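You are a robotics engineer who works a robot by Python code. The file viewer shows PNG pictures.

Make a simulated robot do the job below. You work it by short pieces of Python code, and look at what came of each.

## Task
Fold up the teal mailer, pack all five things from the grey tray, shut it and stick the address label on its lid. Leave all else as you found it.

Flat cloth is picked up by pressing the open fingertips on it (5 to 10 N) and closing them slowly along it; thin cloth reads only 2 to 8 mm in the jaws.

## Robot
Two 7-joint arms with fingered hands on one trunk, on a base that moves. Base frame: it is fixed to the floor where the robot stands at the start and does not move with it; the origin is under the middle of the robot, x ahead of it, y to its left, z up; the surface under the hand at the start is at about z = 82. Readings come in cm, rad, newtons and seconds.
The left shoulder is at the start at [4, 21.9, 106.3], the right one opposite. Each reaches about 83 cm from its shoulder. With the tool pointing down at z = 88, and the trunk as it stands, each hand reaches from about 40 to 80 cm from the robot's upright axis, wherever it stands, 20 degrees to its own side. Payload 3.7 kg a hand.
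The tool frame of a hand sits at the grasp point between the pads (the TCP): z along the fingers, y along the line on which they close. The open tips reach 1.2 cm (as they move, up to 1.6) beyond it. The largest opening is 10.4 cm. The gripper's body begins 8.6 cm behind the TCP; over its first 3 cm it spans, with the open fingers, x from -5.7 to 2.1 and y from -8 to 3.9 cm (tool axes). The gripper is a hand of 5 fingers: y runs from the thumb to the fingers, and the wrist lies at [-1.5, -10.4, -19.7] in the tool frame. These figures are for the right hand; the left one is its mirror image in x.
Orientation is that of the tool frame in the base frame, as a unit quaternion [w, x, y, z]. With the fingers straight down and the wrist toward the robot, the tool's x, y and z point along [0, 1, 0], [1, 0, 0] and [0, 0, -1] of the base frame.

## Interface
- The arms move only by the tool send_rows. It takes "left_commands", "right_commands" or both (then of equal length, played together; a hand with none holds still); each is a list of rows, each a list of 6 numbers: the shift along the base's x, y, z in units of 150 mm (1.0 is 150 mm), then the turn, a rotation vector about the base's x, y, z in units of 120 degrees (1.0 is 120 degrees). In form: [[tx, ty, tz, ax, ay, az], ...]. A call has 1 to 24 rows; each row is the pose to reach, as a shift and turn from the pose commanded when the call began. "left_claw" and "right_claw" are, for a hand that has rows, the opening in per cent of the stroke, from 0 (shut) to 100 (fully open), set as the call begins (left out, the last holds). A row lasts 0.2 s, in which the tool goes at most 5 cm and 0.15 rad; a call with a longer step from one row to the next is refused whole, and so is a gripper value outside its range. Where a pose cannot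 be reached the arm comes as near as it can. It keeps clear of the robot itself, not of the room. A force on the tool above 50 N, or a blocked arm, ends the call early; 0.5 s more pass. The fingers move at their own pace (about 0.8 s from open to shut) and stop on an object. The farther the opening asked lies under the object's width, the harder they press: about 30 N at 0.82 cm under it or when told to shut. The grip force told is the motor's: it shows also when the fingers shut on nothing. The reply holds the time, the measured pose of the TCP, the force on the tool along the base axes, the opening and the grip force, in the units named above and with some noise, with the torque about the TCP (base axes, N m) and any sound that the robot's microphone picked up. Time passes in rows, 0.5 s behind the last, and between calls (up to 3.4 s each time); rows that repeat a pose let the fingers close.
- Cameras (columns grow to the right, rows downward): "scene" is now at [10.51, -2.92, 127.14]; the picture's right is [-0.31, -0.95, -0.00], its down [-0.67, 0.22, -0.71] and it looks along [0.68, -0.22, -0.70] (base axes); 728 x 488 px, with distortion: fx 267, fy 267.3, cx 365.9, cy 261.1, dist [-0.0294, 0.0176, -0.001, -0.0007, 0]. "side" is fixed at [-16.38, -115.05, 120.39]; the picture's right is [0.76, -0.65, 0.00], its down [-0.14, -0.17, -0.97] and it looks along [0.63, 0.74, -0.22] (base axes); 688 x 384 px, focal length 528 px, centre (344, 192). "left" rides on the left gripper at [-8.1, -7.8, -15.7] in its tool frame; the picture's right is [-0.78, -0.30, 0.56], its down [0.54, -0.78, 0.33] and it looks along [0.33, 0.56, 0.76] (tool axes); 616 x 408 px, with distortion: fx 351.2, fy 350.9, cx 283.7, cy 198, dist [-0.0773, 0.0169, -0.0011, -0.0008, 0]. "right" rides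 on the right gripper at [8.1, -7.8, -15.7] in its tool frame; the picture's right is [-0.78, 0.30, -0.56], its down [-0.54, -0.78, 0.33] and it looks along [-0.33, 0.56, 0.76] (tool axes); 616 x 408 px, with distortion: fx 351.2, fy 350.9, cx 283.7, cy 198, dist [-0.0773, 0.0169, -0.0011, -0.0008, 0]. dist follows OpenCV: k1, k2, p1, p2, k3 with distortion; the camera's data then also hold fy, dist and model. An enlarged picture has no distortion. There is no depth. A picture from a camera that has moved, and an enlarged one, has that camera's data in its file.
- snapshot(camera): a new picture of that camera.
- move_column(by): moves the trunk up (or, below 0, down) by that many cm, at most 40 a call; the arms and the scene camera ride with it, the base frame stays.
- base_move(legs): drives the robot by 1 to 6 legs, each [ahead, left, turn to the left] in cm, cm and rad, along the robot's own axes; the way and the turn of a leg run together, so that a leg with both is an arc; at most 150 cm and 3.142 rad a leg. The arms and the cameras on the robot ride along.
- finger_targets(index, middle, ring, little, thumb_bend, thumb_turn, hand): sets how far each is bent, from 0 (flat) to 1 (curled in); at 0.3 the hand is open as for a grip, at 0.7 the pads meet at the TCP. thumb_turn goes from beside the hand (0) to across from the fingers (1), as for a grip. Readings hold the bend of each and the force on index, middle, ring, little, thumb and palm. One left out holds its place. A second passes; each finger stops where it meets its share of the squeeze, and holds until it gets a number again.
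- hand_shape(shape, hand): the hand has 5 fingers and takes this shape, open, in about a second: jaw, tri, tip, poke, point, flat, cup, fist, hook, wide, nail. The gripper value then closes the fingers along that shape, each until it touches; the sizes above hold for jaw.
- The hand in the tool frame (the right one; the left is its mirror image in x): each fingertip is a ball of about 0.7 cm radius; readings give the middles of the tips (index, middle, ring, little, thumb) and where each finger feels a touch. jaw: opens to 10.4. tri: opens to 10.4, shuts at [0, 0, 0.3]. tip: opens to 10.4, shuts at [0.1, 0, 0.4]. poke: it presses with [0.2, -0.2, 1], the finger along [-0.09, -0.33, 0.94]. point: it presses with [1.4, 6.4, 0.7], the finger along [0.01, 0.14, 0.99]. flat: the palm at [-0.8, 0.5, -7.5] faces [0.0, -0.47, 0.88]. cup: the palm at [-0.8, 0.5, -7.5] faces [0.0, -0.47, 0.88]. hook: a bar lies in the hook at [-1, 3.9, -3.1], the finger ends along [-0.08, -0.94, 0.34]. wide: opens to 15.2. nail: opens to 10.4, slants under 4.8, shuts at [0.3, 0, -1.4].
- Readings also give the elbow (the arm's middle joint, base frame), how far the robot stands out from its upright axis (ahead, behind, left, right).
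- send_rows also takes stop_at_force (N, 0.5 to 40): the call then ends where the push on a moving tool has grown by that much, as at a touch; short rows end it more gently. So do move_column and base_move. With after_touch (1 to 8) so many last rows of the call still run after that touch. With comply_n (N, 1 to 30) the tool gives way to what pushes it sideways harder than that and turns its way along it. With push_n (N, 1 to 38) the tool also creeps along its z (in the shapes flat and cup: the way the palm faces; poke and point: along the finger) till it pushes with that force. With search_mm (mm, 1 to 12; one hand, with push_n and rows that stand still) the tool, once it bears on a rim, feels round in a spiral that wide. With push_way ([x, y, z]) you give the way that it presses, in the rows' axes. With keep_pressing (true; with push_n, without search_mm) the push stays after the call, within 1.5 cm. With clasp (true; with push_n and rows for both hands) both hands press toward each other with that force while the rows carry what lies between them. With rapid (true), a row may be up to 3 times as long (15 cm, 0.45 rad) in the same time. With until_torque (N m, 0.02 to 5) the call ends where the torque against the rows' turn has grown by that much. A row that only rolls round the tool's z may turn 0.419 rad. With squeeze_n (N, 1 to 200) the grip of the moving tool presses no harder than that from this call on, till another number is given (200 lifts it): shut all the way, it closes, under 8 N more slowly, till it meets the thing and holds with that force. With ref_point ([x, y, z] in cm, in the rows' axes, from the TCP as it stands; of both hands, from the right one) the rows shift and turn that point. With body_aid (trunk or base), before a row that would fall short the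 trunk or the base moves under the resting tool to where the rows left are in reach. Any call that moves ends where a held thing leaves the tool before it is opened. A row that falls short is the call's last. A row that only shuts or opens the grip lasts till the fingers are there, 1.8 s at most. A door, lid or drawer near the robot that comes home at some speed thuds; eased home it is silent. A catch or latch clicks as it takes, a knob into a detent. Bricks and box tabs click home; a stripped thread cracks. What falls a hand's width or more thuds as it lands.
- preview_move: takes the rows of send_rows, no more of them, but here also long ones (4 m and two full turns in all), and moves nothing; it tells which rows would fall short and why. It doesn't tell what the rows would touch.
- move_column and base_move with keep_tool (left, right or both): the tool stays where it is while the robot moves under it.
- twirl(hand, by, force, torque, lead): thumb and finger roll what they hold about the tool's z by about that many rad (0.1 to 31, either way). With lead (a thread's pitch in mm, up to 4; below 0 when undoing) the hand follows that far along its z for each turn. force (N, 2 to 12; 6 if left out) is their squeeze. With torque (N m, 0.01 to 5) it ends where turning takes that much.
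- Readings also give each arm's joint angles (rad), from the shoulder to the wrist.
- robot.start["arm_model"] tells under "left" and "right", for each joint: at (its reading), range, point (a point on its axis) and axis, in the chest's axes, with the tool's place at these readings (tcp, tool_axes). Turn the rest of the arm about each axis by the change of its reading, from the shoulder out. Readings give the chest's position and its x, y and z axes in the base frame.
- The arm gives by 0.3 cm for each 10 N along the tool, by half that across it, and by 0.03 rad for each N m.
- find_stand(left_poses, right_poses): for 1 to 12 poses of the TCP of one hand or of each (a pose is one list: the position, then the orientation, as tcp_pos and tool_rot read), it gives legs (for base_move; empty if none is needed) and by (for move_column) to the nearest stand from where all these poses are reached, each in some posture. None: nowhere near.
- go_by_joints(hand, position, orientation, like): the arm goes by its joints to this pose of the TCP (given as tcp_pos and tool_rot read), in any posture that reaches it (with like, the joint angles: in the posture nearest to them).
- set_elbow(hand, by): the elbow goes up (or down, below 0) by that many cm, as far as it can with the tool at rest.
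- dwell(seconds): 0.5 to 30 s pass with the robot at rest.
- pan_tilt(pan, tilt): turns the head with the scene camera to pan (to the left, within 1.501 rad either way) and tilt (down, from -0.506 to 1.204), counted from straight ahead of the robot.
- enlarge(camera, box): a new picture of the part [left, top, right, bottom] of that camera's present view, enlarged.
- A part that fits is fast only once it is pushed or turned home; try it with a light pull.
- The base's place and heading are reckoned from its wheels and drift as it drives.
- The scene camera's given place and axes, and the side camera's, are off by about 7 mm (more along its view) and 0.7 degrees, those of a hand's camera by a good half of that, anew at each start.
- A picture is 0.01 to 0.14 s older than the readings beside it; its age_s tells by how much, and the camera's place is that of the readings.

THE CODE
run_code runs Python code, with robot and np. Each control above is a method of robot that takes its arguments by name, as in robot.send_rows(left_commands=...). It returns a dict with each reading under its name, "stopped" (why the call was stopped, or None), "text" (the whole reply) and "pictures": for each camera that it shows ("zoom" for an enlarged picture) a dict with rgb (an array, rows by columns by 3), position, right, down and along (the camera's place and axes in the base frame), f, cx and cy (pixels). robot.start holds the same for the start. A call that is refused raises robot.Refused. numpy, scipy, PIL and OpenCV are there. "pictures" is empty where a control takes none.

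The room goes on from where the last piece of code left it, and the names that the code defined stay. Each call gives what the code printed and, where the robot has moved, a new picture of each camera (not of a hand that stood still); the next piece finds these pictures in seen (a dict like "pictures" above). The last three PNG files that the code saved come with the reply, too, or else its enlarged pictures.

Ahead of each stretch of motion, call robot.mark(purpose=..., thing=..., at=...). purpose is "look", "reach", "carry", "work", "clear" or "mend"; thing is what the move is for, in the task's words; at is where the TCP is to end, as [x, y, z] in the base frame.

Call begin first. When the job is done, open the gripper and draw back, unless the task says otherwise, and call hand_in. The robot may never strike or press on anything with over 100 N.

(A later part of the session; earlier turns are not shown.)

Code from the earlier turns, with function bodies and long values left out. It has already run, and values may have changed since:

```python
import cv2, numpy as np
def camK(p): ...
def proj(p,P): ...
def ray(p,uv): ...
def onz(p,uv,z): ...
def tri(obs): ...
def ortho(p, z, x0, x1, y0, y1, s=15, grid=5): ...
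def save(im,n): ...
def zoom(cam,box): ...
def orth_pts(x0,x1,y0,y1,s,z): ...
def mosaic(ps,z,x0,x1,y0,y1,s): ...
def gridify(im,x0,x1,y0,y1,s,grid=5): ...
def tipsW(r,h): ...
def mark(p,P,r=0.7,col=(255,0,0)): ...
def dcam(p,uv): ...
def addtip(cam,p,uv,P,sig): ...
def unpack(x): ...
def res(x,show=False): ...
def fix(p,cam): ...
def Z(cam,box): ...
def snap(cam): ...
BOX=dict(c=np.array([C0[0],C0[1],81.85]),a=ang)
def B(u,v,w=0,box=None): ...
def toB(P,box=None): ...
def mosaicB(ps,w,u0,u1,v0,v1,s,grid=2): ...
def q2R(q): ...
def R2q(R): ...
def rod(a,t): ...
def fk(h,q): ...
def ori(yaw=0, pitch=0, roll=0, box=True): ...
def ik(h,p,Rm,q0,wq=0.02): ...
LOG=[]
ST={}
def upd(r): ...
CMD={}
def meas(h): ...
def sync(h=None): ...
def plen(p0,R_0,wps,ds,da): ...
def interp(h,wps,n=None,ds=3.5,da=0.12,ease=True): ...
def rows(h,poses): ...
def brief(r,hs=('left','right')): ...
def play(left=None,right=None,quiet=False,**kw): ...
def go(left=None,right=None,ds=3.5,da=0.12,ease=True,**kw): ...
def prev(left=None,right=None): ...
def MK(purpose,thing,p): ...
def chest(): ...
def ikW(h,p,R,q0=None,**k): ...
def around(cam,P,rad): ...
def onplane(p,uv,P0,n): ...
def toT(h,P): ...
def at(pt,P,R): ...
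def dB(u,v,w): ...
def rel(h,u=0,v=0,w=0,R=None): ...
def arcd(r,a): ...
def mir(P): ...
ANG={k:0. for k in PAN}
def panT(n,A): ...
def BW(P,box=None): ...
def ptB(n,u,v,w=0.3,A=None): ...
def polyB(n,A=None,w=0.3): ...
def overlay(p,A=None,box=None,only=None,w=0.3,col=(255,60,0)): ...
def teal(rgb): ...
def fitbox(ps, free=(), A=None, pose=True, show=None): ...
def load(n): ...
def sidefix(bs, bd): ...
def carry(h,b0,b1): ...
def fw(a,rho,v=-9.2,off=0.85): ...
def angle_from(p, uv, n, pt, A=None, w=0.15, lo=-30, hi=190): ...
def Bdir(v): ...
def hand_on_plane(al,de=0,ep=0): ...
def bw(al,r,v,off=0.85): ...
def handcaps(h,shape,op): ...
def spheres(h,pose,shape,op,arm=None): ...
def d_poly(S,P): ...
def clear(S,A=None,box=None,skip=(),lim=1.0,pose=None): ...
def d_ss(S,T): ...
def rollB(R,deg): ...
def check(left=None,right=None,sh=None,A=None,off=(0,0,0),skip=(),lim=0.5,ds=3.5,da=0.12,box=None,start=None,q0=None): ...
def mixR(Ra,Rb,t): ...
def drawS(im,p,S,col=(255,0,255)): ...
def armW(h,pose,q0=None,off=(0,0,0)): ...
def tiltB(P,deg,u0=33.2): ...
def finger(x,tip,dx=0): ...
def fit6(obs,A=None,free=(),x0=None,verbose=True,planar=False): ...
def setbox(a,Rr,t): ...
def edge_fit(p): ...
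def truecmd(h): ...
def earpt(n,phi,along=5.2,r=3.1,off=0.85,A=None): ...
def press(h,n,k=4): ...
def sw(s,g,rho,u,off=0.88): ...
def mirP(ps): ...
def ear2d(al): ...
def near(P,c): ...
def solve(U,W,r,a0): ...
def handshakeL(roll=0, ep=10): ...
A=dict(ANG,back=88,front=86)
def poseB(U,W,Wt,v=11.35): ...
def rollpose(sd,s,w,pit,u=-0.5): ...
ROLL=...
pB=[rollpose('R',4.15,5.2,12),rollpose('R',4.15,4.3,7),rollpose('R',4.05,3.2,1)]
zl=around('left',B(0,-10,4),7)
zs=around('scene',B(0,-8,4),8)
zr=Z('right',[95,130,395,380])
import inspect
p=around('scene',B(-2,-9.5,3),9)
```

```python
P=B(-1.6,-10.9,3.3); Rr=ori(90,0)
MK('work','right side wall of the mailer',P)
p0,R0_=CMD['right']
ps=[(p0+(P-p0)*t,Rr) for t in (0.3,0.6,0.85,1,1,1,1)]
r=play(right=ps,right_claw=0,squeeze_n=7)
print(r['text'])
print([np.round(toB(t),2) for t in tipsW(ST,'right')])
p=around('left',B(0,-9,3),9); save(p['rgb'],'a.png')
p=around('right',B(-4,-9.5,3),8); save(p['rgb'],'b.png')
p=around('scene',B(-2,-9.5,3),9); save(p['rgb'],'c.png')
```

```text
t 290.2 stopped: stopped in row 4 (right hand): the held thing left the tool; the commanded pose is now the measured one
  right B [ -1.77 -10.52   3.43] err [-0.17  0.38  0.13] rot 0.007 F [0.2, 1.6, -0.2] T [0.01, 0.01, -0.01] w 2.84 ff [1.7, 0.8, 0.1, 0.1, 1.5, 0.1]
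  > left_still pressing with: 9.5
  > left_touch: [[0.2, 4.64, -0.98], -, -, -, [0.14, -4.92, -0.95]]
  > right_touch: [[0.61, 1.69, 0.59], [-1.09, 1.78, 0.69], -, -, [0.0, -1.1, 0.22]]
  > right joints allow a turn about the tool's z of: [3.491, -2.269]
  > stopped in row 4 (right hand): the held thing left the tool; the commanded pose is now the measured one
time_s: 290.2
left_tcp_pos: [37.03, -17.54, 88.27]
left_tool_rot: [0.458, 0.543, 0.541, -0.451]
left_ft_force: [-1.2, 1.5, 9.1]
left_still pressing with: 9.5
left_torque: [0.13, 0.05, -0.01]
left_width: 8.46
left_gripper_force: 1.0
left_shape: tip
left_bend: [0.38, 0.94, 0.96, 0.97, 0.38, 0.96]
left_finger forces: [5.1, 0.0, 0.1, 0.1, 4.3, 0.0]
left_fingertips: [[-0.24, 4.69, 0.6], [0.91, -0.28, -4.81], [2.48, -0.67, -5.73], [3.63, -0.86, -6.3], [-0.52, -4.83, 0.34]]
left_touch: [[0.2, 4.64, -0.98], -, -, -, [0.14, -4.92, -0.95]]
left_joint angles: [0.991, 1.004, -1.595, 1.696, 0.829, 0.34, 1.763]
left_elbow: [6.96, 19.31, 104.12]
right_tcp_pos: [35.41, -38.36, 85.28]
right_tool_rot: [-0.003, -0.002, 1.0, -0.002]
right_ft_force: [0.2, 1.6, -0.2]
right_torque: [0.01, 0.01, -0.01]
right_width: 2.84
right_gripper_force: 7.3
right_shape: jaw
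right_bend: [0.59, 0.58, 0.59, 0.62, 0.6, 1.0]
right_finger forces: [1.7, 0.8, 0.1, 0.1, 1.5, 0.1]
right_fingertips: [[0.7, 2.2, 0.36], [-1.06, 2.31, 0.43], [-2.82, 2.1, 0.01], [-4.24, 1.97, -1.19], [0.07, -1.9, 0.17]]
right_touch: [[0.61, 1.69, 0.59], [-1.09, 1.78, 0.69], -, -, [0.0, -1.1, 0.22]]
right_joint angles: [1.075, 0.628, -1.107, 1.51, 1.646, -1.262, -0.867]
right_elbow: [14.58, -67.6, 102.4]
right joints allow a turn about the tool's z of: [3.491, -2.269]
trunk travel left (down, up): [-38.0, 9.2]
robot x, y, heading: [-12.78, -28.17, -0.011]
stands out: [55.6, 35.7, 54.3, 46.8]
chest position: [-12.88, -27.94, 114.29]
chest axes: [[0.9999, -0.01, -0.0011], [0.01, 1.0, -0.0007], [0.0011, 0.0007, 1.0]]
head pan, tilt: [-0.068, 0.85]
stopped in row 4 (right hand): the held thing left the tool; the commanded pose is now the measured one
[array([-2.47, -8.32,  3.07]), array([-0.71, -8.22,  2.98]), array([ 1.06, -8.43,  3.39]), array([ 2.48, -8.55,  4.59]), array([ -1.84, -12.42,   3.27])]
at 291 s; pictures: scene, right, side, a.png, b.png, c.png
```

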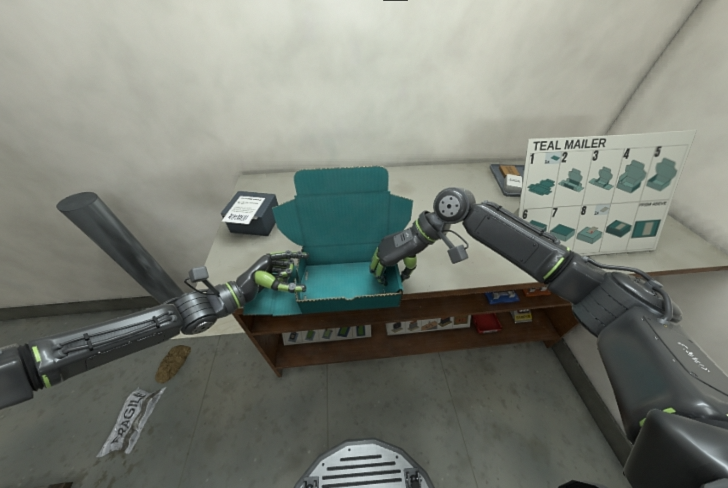

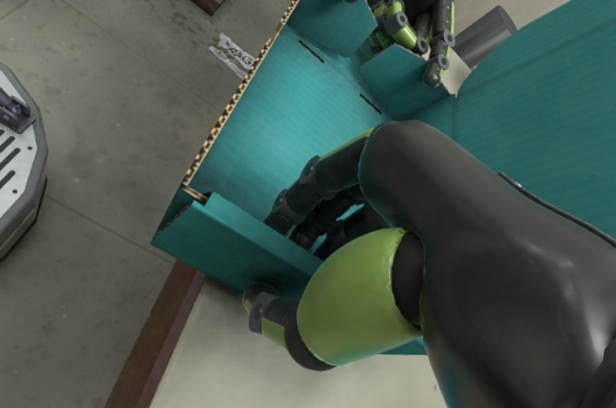

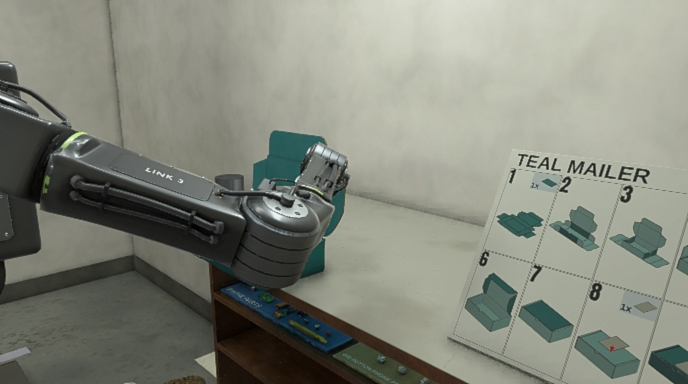

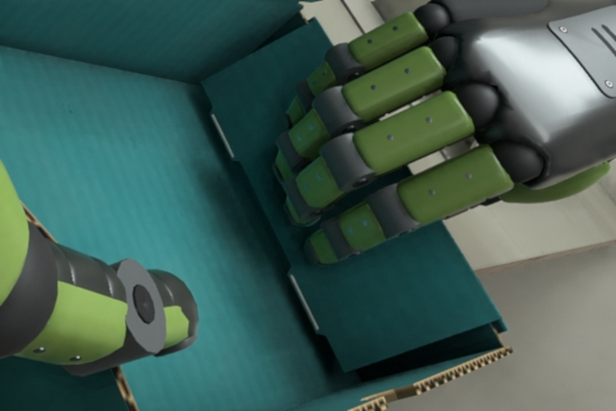

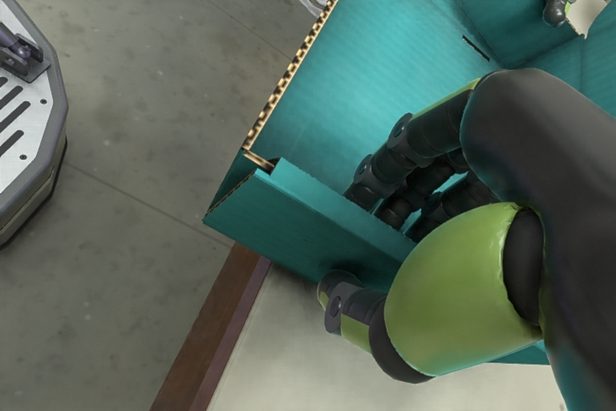

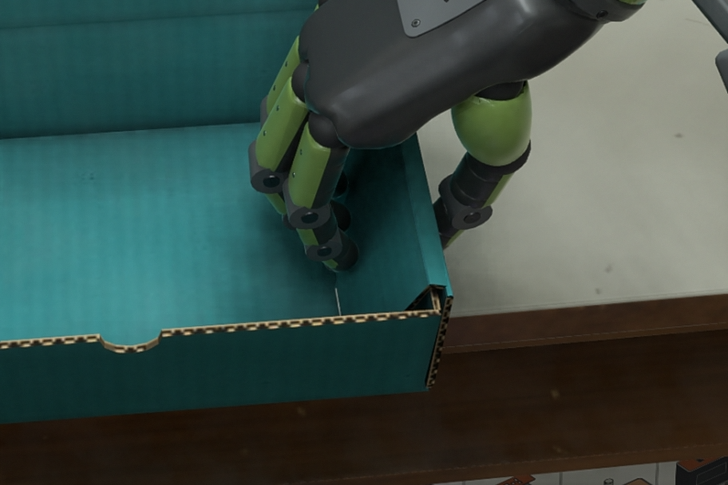

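```python
truecmd('right')
P=B(-1.7,-10.95,3.3); Rr=ori(90,0)
MK('work','right side wall of the mailer',P)
p0,R0_=CMD['right']; print(toB(p0))
ps=[(p0+(P-p0)*t,Rr) for t in (0.4,0.8,1,1,1,1,1)]
r=play(right=ps,right_claw=0,squeeze_n=20)
print([np.round(toB(t),2) for t in tipsW(ST,'right')])
p=around('left',B(0,-9,3),9); save(p['rgb'],'a.png')
p=around('right',B(-4,-9.5,3),8); save(p['rgb'],'b.png')
p=around('scene',B(-2,-9.5,3),9); save(p['rgb'],'c.png')
```

```text
[ -1.62 -10.56   3.38]
t 292.4 stopped: None
  right B [ -1.67 -11.13   3.34] err [ 0.03 -0.18  0.04] rot 0.002 F [0.4, -2.9, 0.5] T [-0.01, 0.01, 0.02] w 1.51 ff [8.2, 3.4, 0.5, 0.3, 15.7, 0.0]
  > left_mean force: [-0.58, 0.48, 8.83]
  > left_still pressing with: 9.5
  > left_touch: [[0.22, 4.74, -1.01], -, -, -, [0.07, -4.88, -0.99]]
  > right_mean force: [-0.54, -3.28, 0.04]
  > right_touch: [[0.63, 0.85, 0.39], [-1.15, 0.86, 0.45], [-2.77, 0.94, -0.02], [-4.25, 0.83, -1.07], [0.04, -0.49, 0.1]]
  > right joints allow a turn about the tool's z of: [3.491, -2.269]
[array([-2.3 , -9.74,  3.08]), array([-0.56, -9.69,  3.02]), array([ 1.11, -9.61,  3.5 ]), array([ 2.66, -9.87,  4.59]), array([ -1.63, -12.14,   3.28])]
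at 292 s; pictures: scene, right, side, a.png, b.png, c.png
```

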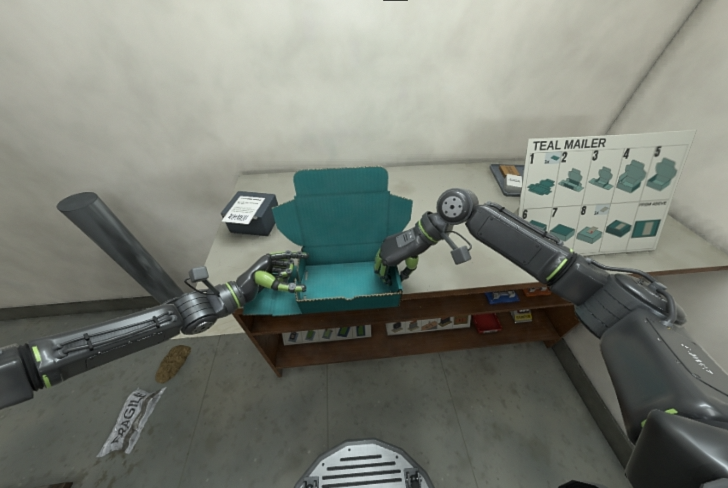

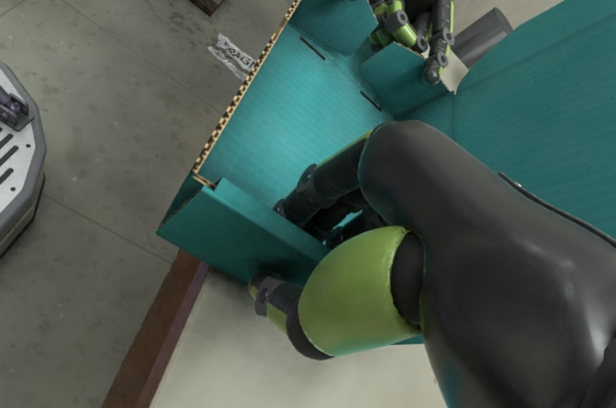

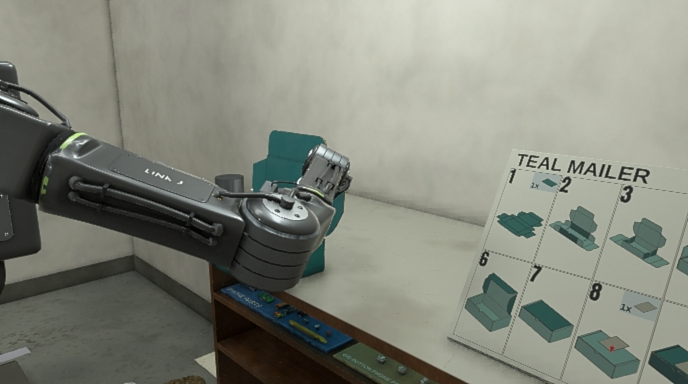

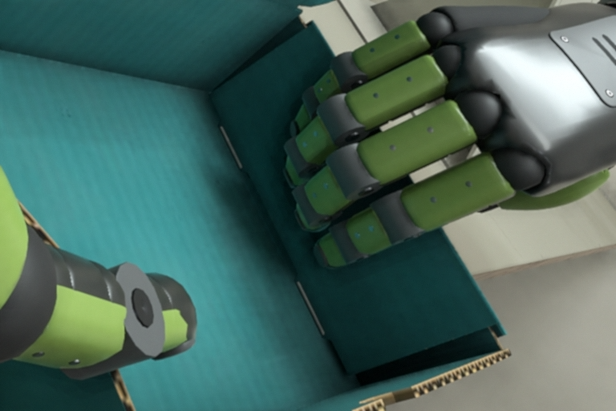

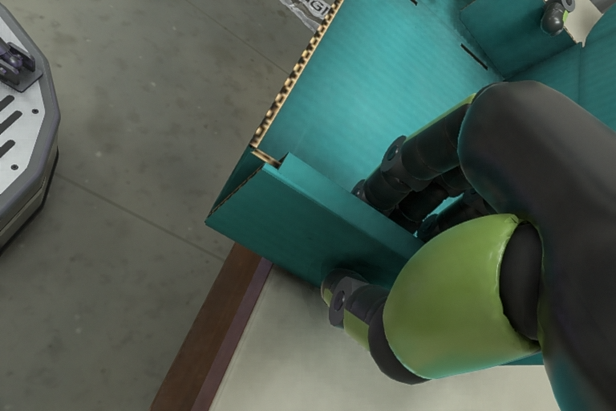

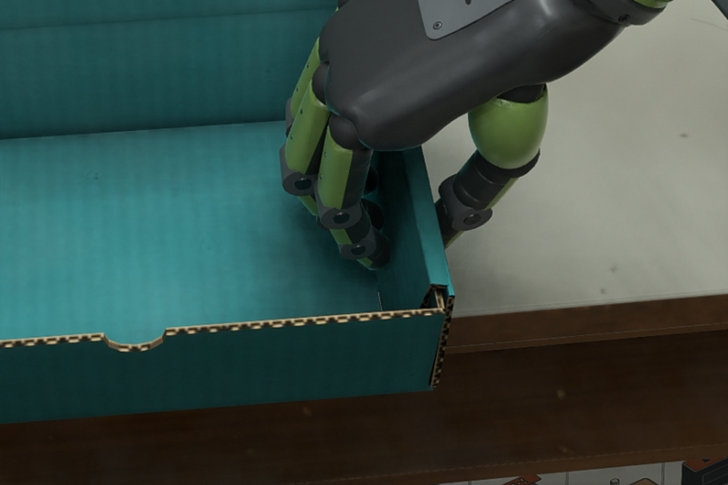

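```python
print(LOG[-1]['text'])
p=around('left',B(-3.8,-10.5,0.5),3.5); save(p['rgb'],'a.png')
p=around('left',B(3.8,-10.5,0.5),3.5); save(p['rgb'],'b.png')
p=around('right',B(-6.8,-10.8,5),3.5); save(p['rgb'],'c.png')
```

```text
time_s: 292.4
left_tcp_pos: [37.03, -17.61, 88.25]
left_tool_rot: [0.457, 0.543, 0.541, -0.45]
left_ft_force: [-0.5, 0.7, 8.8]
left_mean force: [-0.58, 0.48, 8.83]
left_still pressing with: 9.5
left_torque: [0.1, -0.04, -0.01]
left_width: 8.48
left_gripper_force: 0.5
left_shape: tip
left_bend: [0.39, 0.94, 0.96, 0.97, 0.38, 0.96]
left_finger forces: [4.9, 0.1, 0.1, 0.1, 4.2, 0.0]
left_fingertips: [[-0.24, 4.69, 0.6], [0.91, -0.28, -4.81], [2.48, -0.67, -5.73], [3.63, -0.86, -6.3], [-0.46, -4.84, 0.33]]
left_touch: [[0.22, 4.74, -1.01], -, -, -, [0.07, -4.88, -0.99]]
left_joint angles: [0.991, 1.004, -1.597, 1.695, 0.829, 0.342, 1.763]
left_elbow: [6.96, 19.31, 104.12]
right_tcp_pos: [35.51, -38.97, 85.19]
right_tool_rot: [0.0, -0.003, 1.0, 0.001]
right_ft_force: [0.4, -2.9, 0.5]
right_mean force: [-0.54, -3.28, 0.04]
right_torque: [-0.01, 0.01, 0.02]
right_width: 1.51
right_gripper_force: 20.0
right_shape: jaw
right_bend: [0.66, 0.65, 0.65, 0.67, 0.65, 1.0]
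right_finger forces: [8.2, 3.4, 0.5, 0.3, 15.7, 0.0]
right_fingertips: [[0.63, 1.39, 0.26], [-1.11, 1.44, 0.32], [-2.78, 1.52, -0.16], [-4.33, 1.26, -1.25], [-0.04, -1.01, 0.06]]
right_touch: [[0.63, 0.85, 0.39], [-1.15, 0.86, 0.45], [-2.77, 0.94, -0.02], [-4.25, 0.83, -1.07], [0.04, -0.49, 0.1]]
right_joint angles: [1.066, 0.642, -1.1, 1.513, 1.651, -1.257, -0.885]
right_elbow: [14.32, -67.99, 102.26]
right joints allow a turn about the tool's z of: [3.491, -2.269]
trunk travel left (down, up): [-38.0, 9.2]
robot x, y, heading: [-12.78, -28.17, -0.011]
stands out: [55.6, 35.7, 54.2, 47.3]
chest position: [-12.93, -28.0, 114.19]
chest axes: [[0.9999, -0.01, -0.0011], [0.01, 1.0, 0.0001], [0.0011, -0.0002, 1.0]]
head pan, tilt: [-0.068, 0.85]
at 292 s; pictures: a.png, b.png, c.png
```

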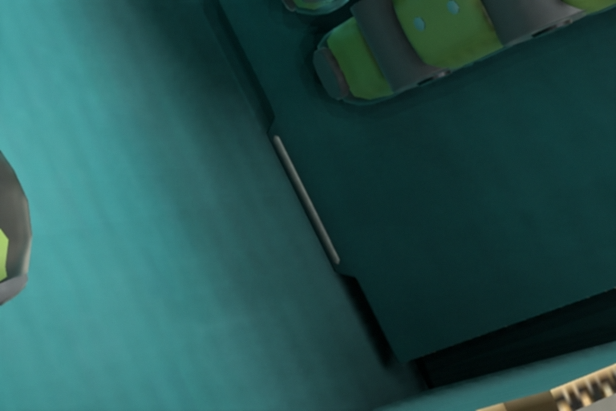

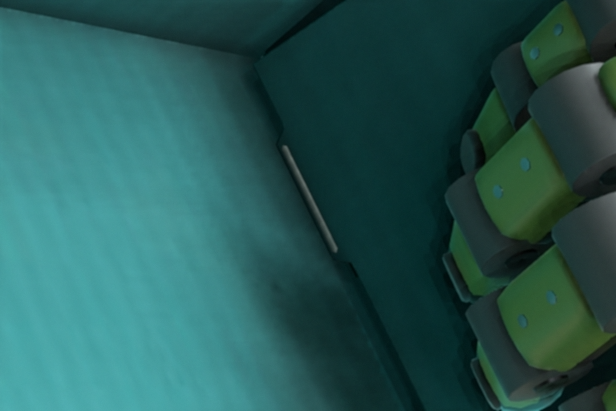

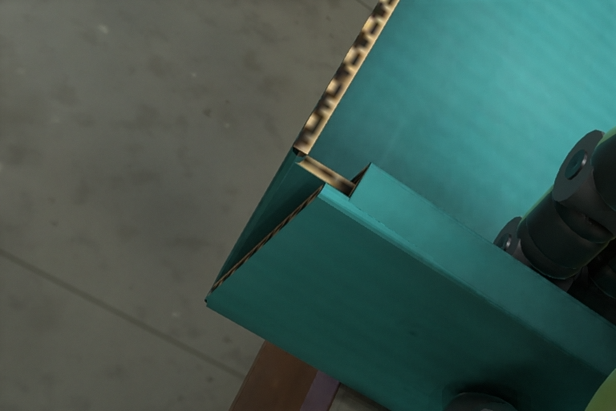

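```python
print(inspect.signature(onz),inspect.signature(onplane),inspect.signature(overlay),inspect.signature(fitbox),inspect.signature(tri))
pa=around('left',B(-3.8,-10.5,0.5),3.5); pb=around('left',B(3.8,-10.5,0.5),3.5)
for p,pts in ((pa,[(277,138),(337,261)]),(pb,[(285,147),(334,250)])):
    for q in pts:
        print([np.round(toB(onz(p,*q,81.85+w)),2) for w in (0.3,0.45,0.6)])
pl=snap('left'); ps_=around('scene',B(0,0,3),18); pr=snap('right')
A=dict(ANG); A.update(oR=90,sR=90,iR=88)
save(overlay(around('left',B(0,-9,3),9),A),'a.png'); save(overlay(ps_,A),'b.png'); save(overlay(pr,A),'c.png')
```

```text
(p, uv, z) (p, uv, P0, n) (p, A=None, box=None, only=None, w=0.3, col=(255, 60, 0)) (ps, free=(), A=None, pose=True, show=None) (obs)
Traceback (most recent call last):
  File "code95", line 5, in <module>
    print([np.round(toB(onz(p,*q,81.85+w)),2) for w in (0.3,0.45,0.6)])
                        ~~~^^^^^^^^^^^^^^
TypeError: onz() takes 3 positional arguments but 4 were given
at 292 s; pictures: 417_zoom.png, 419_zoom.png
```

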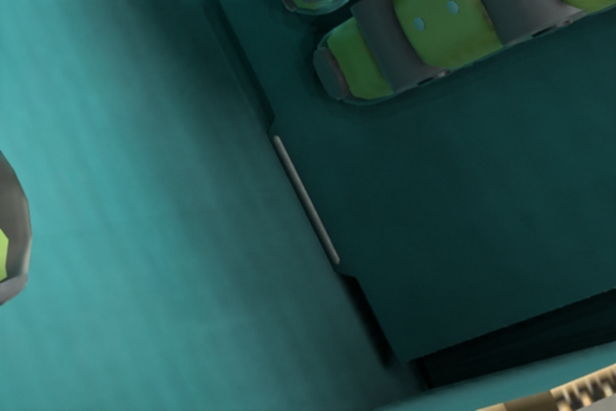

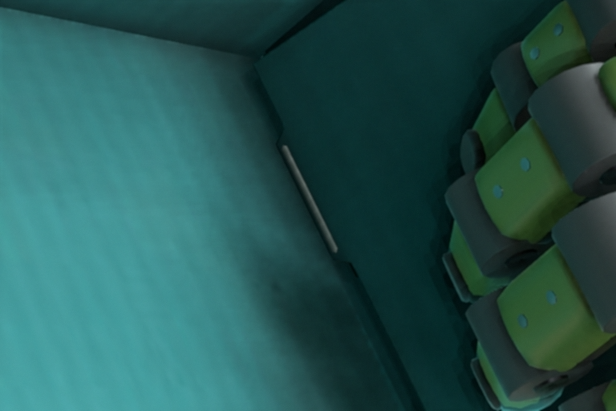

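```python
for p,pts in ((pa,[(277,138),(337,261)]),(pb,[(285,147),(334,250)])):
    for q in pts:
        print([np.round(toB(onz(p,q,81.85+w)),2) for w in (0.3,0.45,0.6)])
pl=snap('left'); ps_=around('scene',B(0,0,3),18); pr=snap('right')
A=dict(ANG); A.update(oR=90,sR=90,iR=88)
save(overlay(around('left',B(0,-9,3),9),A),'a.png'); save(overlay(ps_,A),'b.png'); save(overlay(pr,A),'c.png')
```

```text
[array([[ -2.53, -11.02,   0.3 ]]), array([[ -2.58, -10.7 ,   0.45]]), array([[ -2.62, -10.39,   0.6 ]])]
[array([[ -4.71, -10.97,   0.3 ]]), array([[ -4.73, -10.66,   0.45]]), array([[ -4.76, -10.35,   0.6 ]])]
[array([[  5.24, -11.06,   0.3 ]]), array([[  5.13, -10.75,   0.45]]), array([[  5.01, -10.43,   0.6 ]])]
[array([[  3.04, -10.97,   0.3 ]]), array([[  2.95, -10.66,   0.45]]), array([[  2.85, -10.35,   0.6 ]])]
at 292 s; pictures: a.png, b.png, c.png
```

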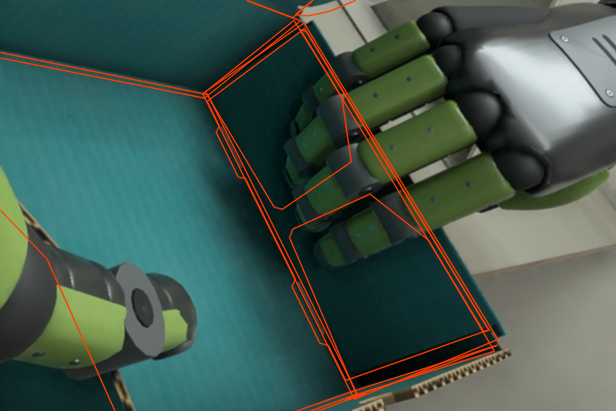

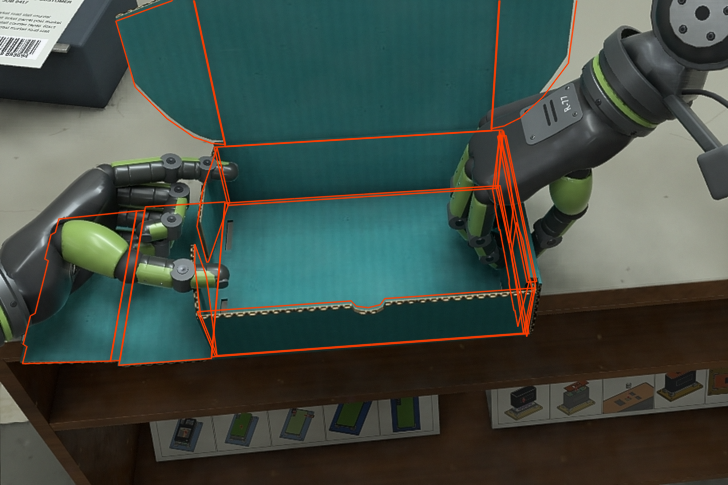

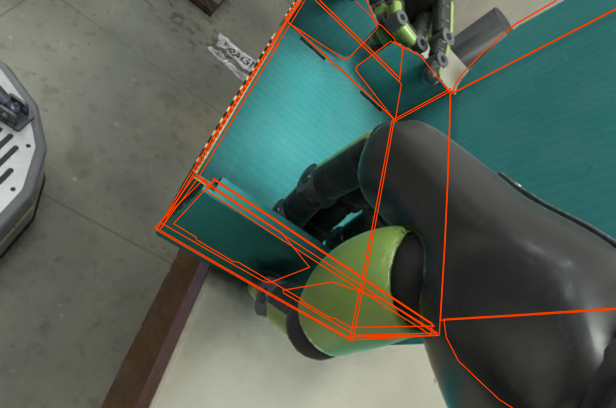

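```python
P=B(-1.7,-11.05,2.3); Rr=ori(90,0)
MK('work','right side wall of the mailer',P)
p0,R0_=CMD['right']; print(toB(p0))
ps=[(p0+(P-p0)*t,Rr) for t in (0,0.2,0.4,0.6,0.8,1)]
r=play(right=ps,right_claw=0,squeeze_n=200)
print([np.round(toB(t),2) for t in tipsW(ST,'right')], ST['right_gripper_force'])
p=around('left',B(0,-9,3),9); save(p['rgb'],'a.png')
p=around('right',B(-6.8,-10.8,5),3.5); save(p['rgb'],'b.png')
p=around('left',B(-3.8,-10.5,0.5),3.5); save(p['rgb'],'c.png')
```

```text
[ -1.7  -10.95   3.3 ]
t 294.1 stopped: None
  right B [ -1.72 -11.04   3.21] err [-0.02  0.01  0.91] rot 0.012 F [-2.7, -4.3, 15.4] T [-0.01, -0.03, 0.15] w 1.28 ff [14.7, 7.3, 2.1, 2.0, 30.3, 0.0]
  > left_still pressing with: 9.5
  > left_touch: [[0.23, 4.75, -1.15], -, -, -, [0.19, -4.92, -0.99]]
  > right_touch: [[0.45, 0.9, 0.43], [-1.15, 0.89, 0.33], [-2.78, 0.83, 0.05], [-4.25, 0.71, -1.19], [-0.03, -0.45, 0.04]]
  > right joints allow a turn about the tool's z of: [3.491, -2.269]
[array([-2.19, -9.74,  2.99]), array([-0.68, -9.71,  2.98]), array([ 1.1 , -9.7 ,  3.36]), array([ 2.56, -9.85,  4.38]), array([ -1.65, -11.92,   3.13])] 30.2
at 294 s; pictures: scene, side, a.png, b.png, c.png
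```

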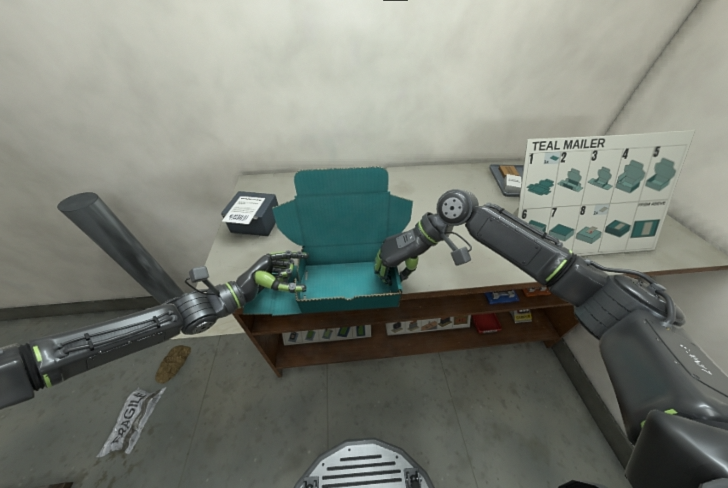

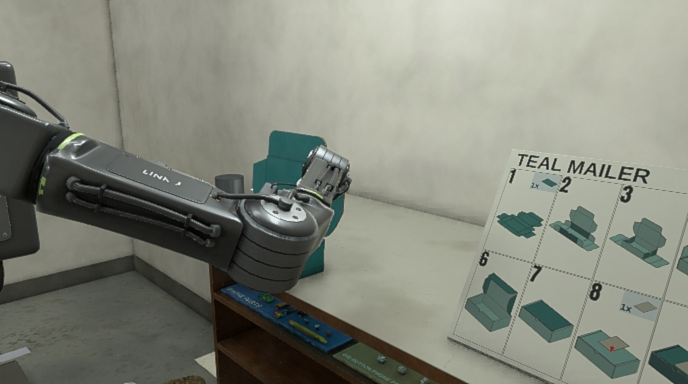

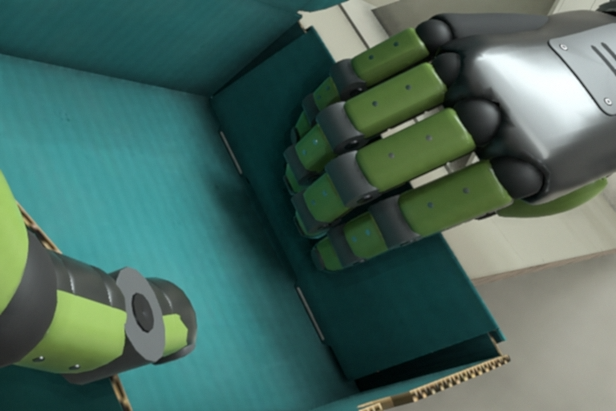

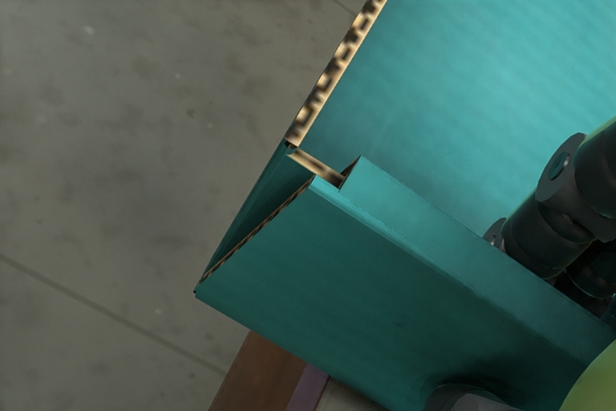

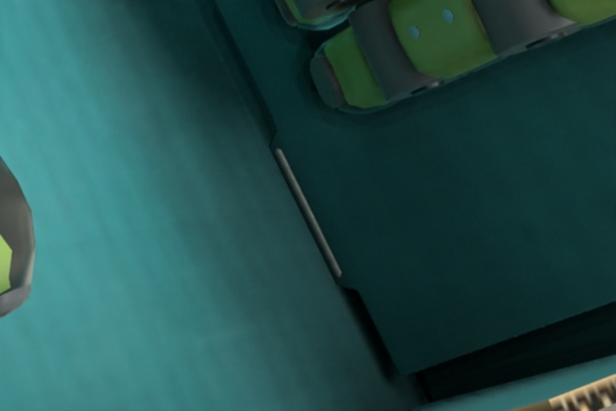

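```python
def enh(im,g=0.5,lo=1,hi=99):
    a=im.astype(float); l=np.percentile(a,lo); h=np.percentile(a,hi)
    return (np.clip((a-l)/(h-l),0,1)**g*255).astype(np.uint8)
def avg(cam,P,rad,n=4):
    ps=[around(cam,P,rad) for _ in range(n)]; p=dict(ps[0]); p['rgb']=np.mean([q['rgb'] for q in ps],0).astype(np.uint8); return p
pa=avg('left',B(-4.5,-10.5,0.5),2.2); pb=avg('left',B(4.3,-10.5,0.5),2.4); pc=avg('scene',B(-4,-10.5,3),5)
save(enh(pa['rgb']),'a.png'); save(enh(pb['rgb']),'b.png'); save(enh(pc['rgb'],0.6),'c.png')
print(toB(pa['position']),toB(pc['position']))
```

```text
[-8.12 24.7  17.4 ] [-39.96  -0.82  53.85]
at 294 s; pictures: a.png, b.png, c.png
```

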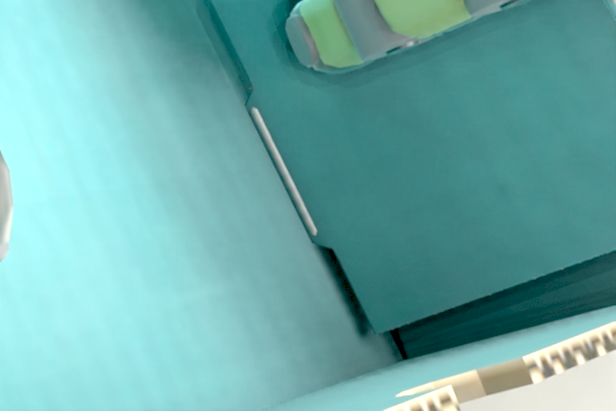

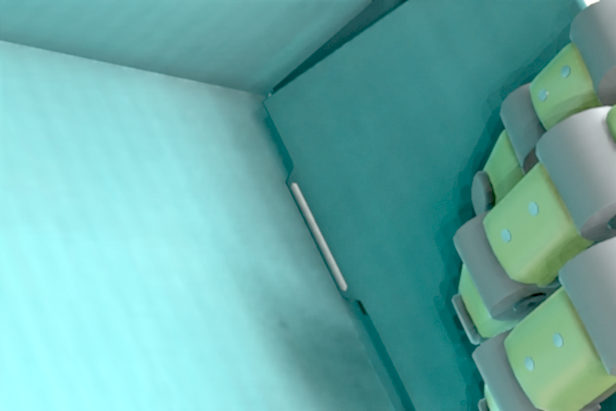

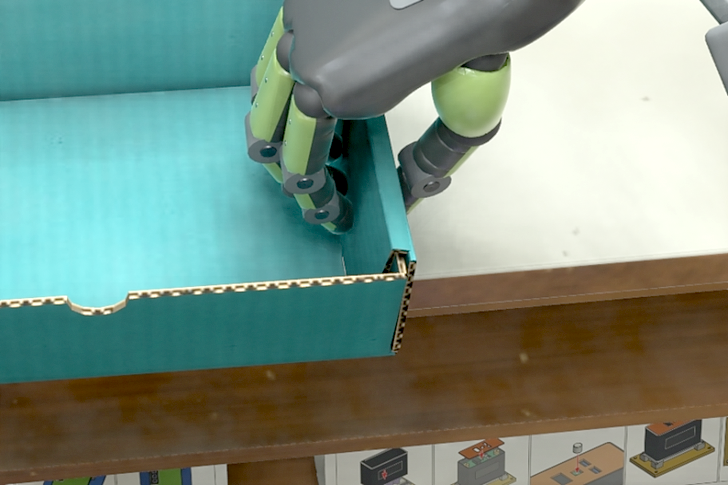

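```python
# mine log for finger kinematics
seen_=set()
for L in LOG:
    for h in ('left','right'):
        if h+'_bend' in L:
            b=tuple(L[h+'_bend']); T=np.array(L[h+'_fingertips'])
            if h=='left': T=T*[-1,1,1]
            k=(round(b[3],2))
            if k not in seen_:
                seen_.add(k); print('little',b[3],T[3],L[h+'_shape'])
for ro in (45,-45):
    Rr=ori(90,0,ro); print(ro, [np.round(Rr.apply(x),2) for x in ([-4.3,1.2,-1.3],[0.63,1.39,0.26])])
```

```text
little 0.3 [-4.37  5.71 -1.81] jaw
little 0.93 [-3.86 -0.93 -5.54] poke
little 0.96 [-3.73 -0.92 -6.18] poke
little 0.41 [-4.33  4.74 -1.48] jaw
little 0.4 [-4.37  4.76 -1.57] jaw
little 0.6 [-4.2   2.39 -1.15] jaw
little 0.57 [-4.32  2.66 -1.17] jaw
little 0.72 [-4.25  0.17 -1.15] jaw
little 0.56 [-4.32  2.78 -1.16] jaw
little 0.58 [-4.51  2.53 -1.17] jaw
little 0.99 [-3.66 -0.74 -6.57] tip
little 0.97 [-3.63 -0.86 -6.3 ] tip
little 0.62 [-4.24  1.97 -1.19] jaw
little 0.67 [-4.33  1.26 -1.25] jaw
little 0.68 [-4.29  1.18 -1.13] jaw
45 [array([ 3.95,  1.22, -2.12]), array([-0.64,  1.39,  0.26])]
-45 [array([2.11, 1.21, 3.96]), array([-0.27,  1.39, -0.63])]
at 294 s; pictures: none, as the robot has not moved
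```

```python
PV=np.array([0.3,0,0.2])
ks=[(0,-1.95,3.0),(6,-1.9,3.1),(13,-1.8,3.15),(20,-1.68,3.2),(27,-1.55,3.27),(34,-1.42,3.35),(41,-1.3,3.42),(46,-1.2,3.5)]
ps=[at(PV,B(u,-10.95,w),ori(90,0,-f)) for f,u,w in ks]
prev(right=ps)
```

```text
every row is in reach
right fingertips at the last pose, as now bent (base frame): [[35.9, -37.4, 85.2], [37.0, -37.4, 86.3], [37.9, -37.3, 87.8], [38.1, -37.5, 89.6], [36.1, -39.6, 85.6]]
at 294 s; pictures: scene, side
```

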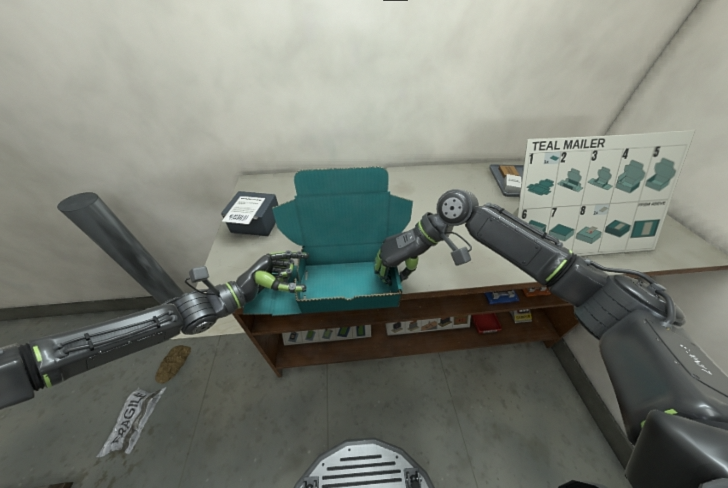

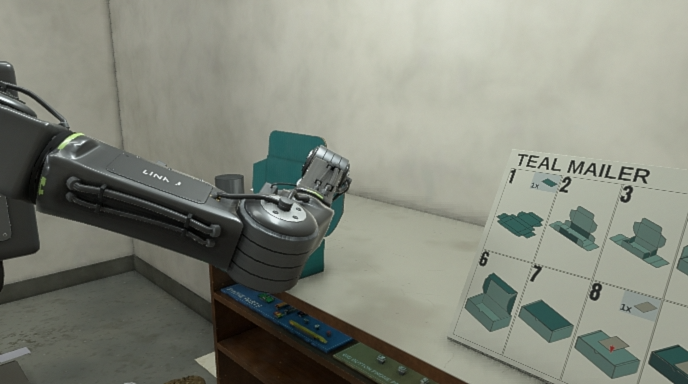

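```python
MK('work','right side wall of the mailer',ps[-1][0])
r=play(right=ps,right_claw=0,squeeze_n=6)
print([np.round(toB(t),2) for t in tipsW(ST,'right')], ST['right_gripper_force'], ST['right_bend'])
p=around('left',B(0,-9,4),9); save(p['rgb'],'a.png')
p=around('scene',B(-2,-9.5,4),9); save(p['rgb'],'b.png')
```

```text
t 296.7 stopped: None
  right B [ -1.15 -11.     3.81] err [-0.01 -0.05 -0.04] rot 0.004 F [-0.3, -2.6, -0.5] T [-0.01, -0.01, 0.02] w 1.21 ff [2.7, 0.7, 0.1, 0.0, 5.0, 0.0]
  > left_still pressing with: 9.5
  > left_touch: [[0.25, 4.66, -0.97], -, -, -, [0.23, -4.88, -0.97]]
  > right_touch: [[0.59, 0.82, 0.46], [-1.13, 0.64, 0.45], -, -, [0.05, -0.58, 0.36]]
  > right joints allow a turn about the tool's z of: [1.571, -4.014]
[array([-1.34, -9.7 ,  3.02]), array([-0.13, -9.69,  4.31]), array([ 0.85, -9.66,  5.87]), array([  0.91, -10.01,   7.74]), array([ -0.86, -12.23,   3.52])] 6.7 [0.66, 0.66, 0.66, 0.7, 0.66, 1.0]
at 297 s; pictures: scene, right, side, a.png, b.png
```

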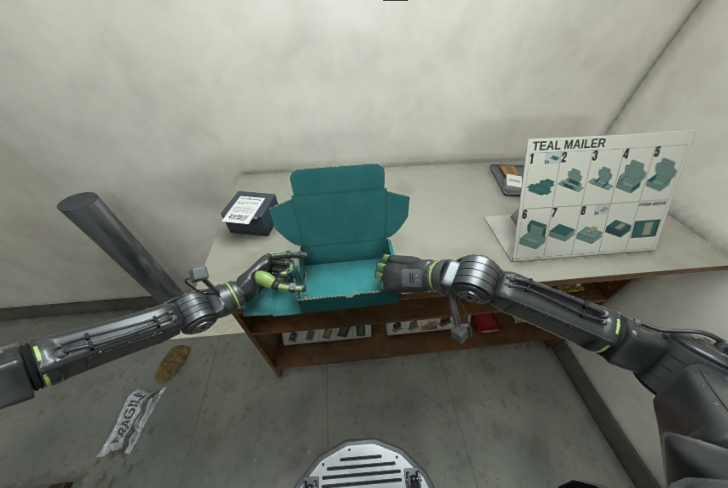

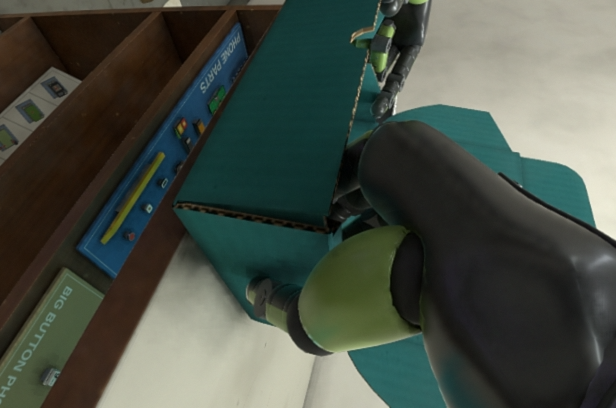

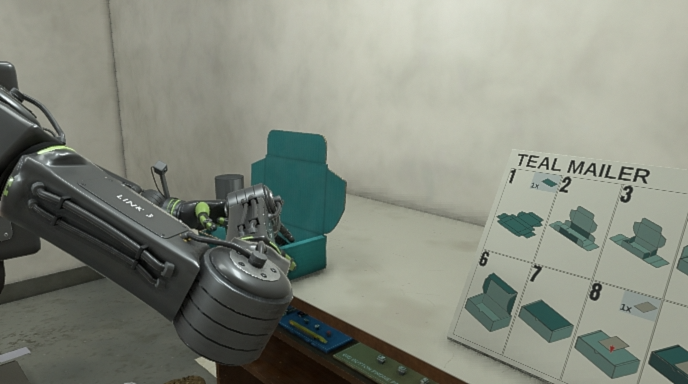

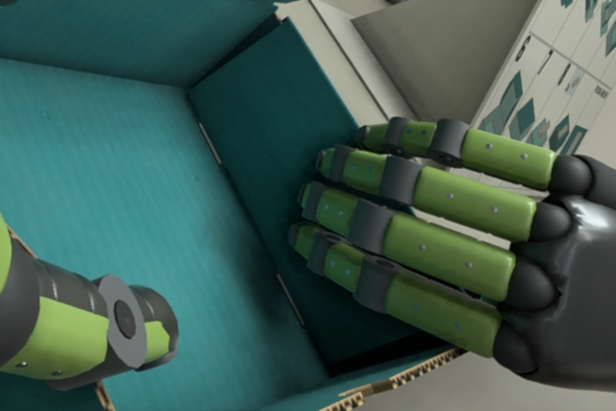

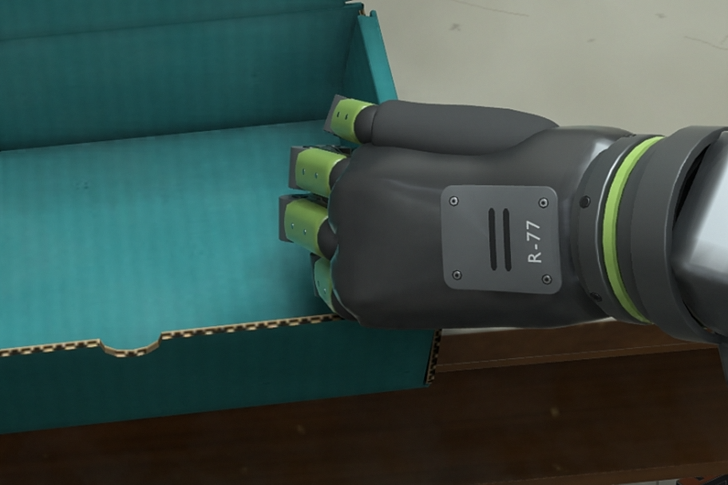

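```python
p=around('left',B(1,-10.3,7.3),3.5); save(enh(p['rgb'],0.7),'a.png')
A=dict(ANG); A.update(oR=90,sR=70,iR=110)
p=around('side',B(0,-11,4),9); save(overlay(p,A),'b.png')
p=snap('right'); save(overlay(p,A),'c.png')
```

```text
at 297 s; pictures: a.png, b.png, c.png
```

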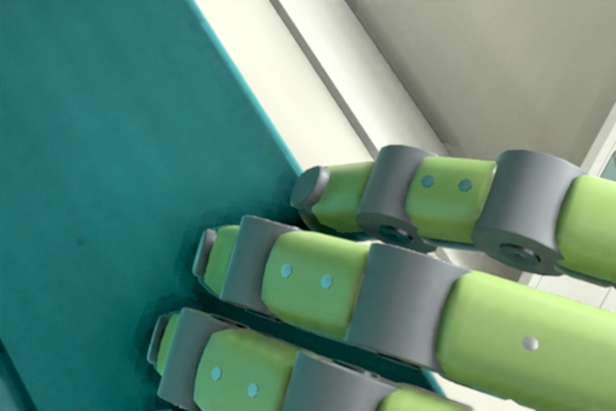

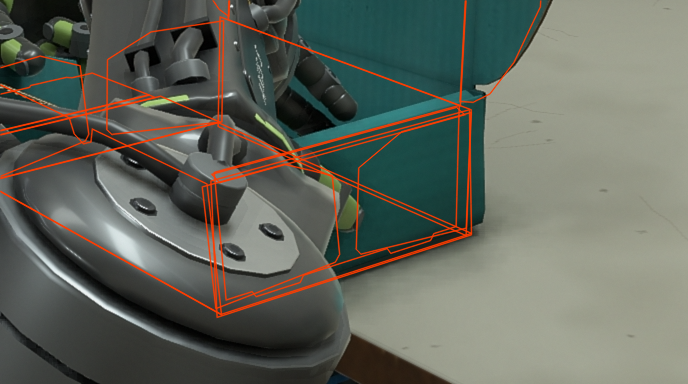

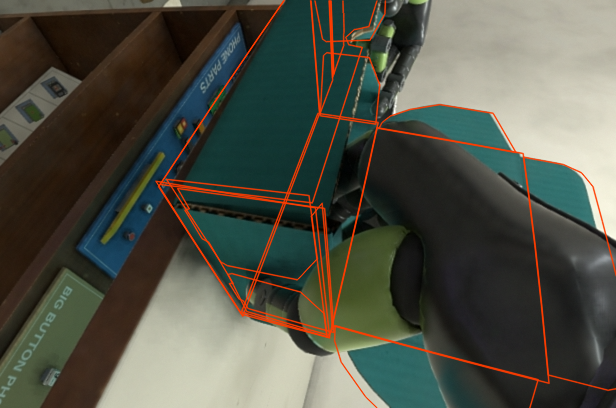

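```python
MK('work','right side wall of the mailer',CMD['right'][0])
r=upd(robot.finger_targets(little=0.74,hand='right')); brief(r,['right'])
print([np.round(toB(t),2) for t in tipsW(ST,'right')], ST['right_gripper_force'], ST['right_bend'], ST['right_fingertips'])
p=around('left',B(1,-10.3,7.3),3.5); save(enh(p['rgb'],0.7),'a.png')
p=around('side',B(0,-11,5),6); save(p['rgb'],'b.png')
```

```text
t 297.6 stopped: None
  right B [ -1.16 -10.97   3.8 ] err [-0.02 -0.02 -0.05] rot 0.004 F [-0.2, -1.0, -1.1] T [-0.02, 0.02, -0.01] w 1.12 ff [2.7, 0.6, 0.0, 0.3, 5.3, 0.0]
  > left_mean force: [-0.5, 0.75, 9.74]
  > left_still pressing with: 9.5
  > left_touch: [[0.29, 4.62, -0.98], -, -, -, [0.26, -4.9, -1.03]]
  > right_mean force: [-0.36, -1.78, -0.31]
  > right_touch: [[0.73, 0.81, 0.4], [-1.07, 0.67, 0.53], -, [-3.64, 0.11, -1.09], [-0.01, -0.71, 0.38]]
[array([-1.36, -9.67,  3.01]), array([-0.14, -9.65,  4.3 ]), array([ 0.83, -9.62,  5.87]), array([  0.62, -10.41,   7.61]), array([ -0.92, -12.23,   3.57])] 4.4 [0.66, 0.66, 0.66, 0.72, 0.67, 1.0] [[0.7, 1.29, 0.41], [-1.07, 1.31, 0.38], [-2.87, 1.34, -0.01], [-3.97, 0.56, -1.38], [0.0, -1.27, 0.33]]
at 298 s; pictures: scene, side, a.png, b.png
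```

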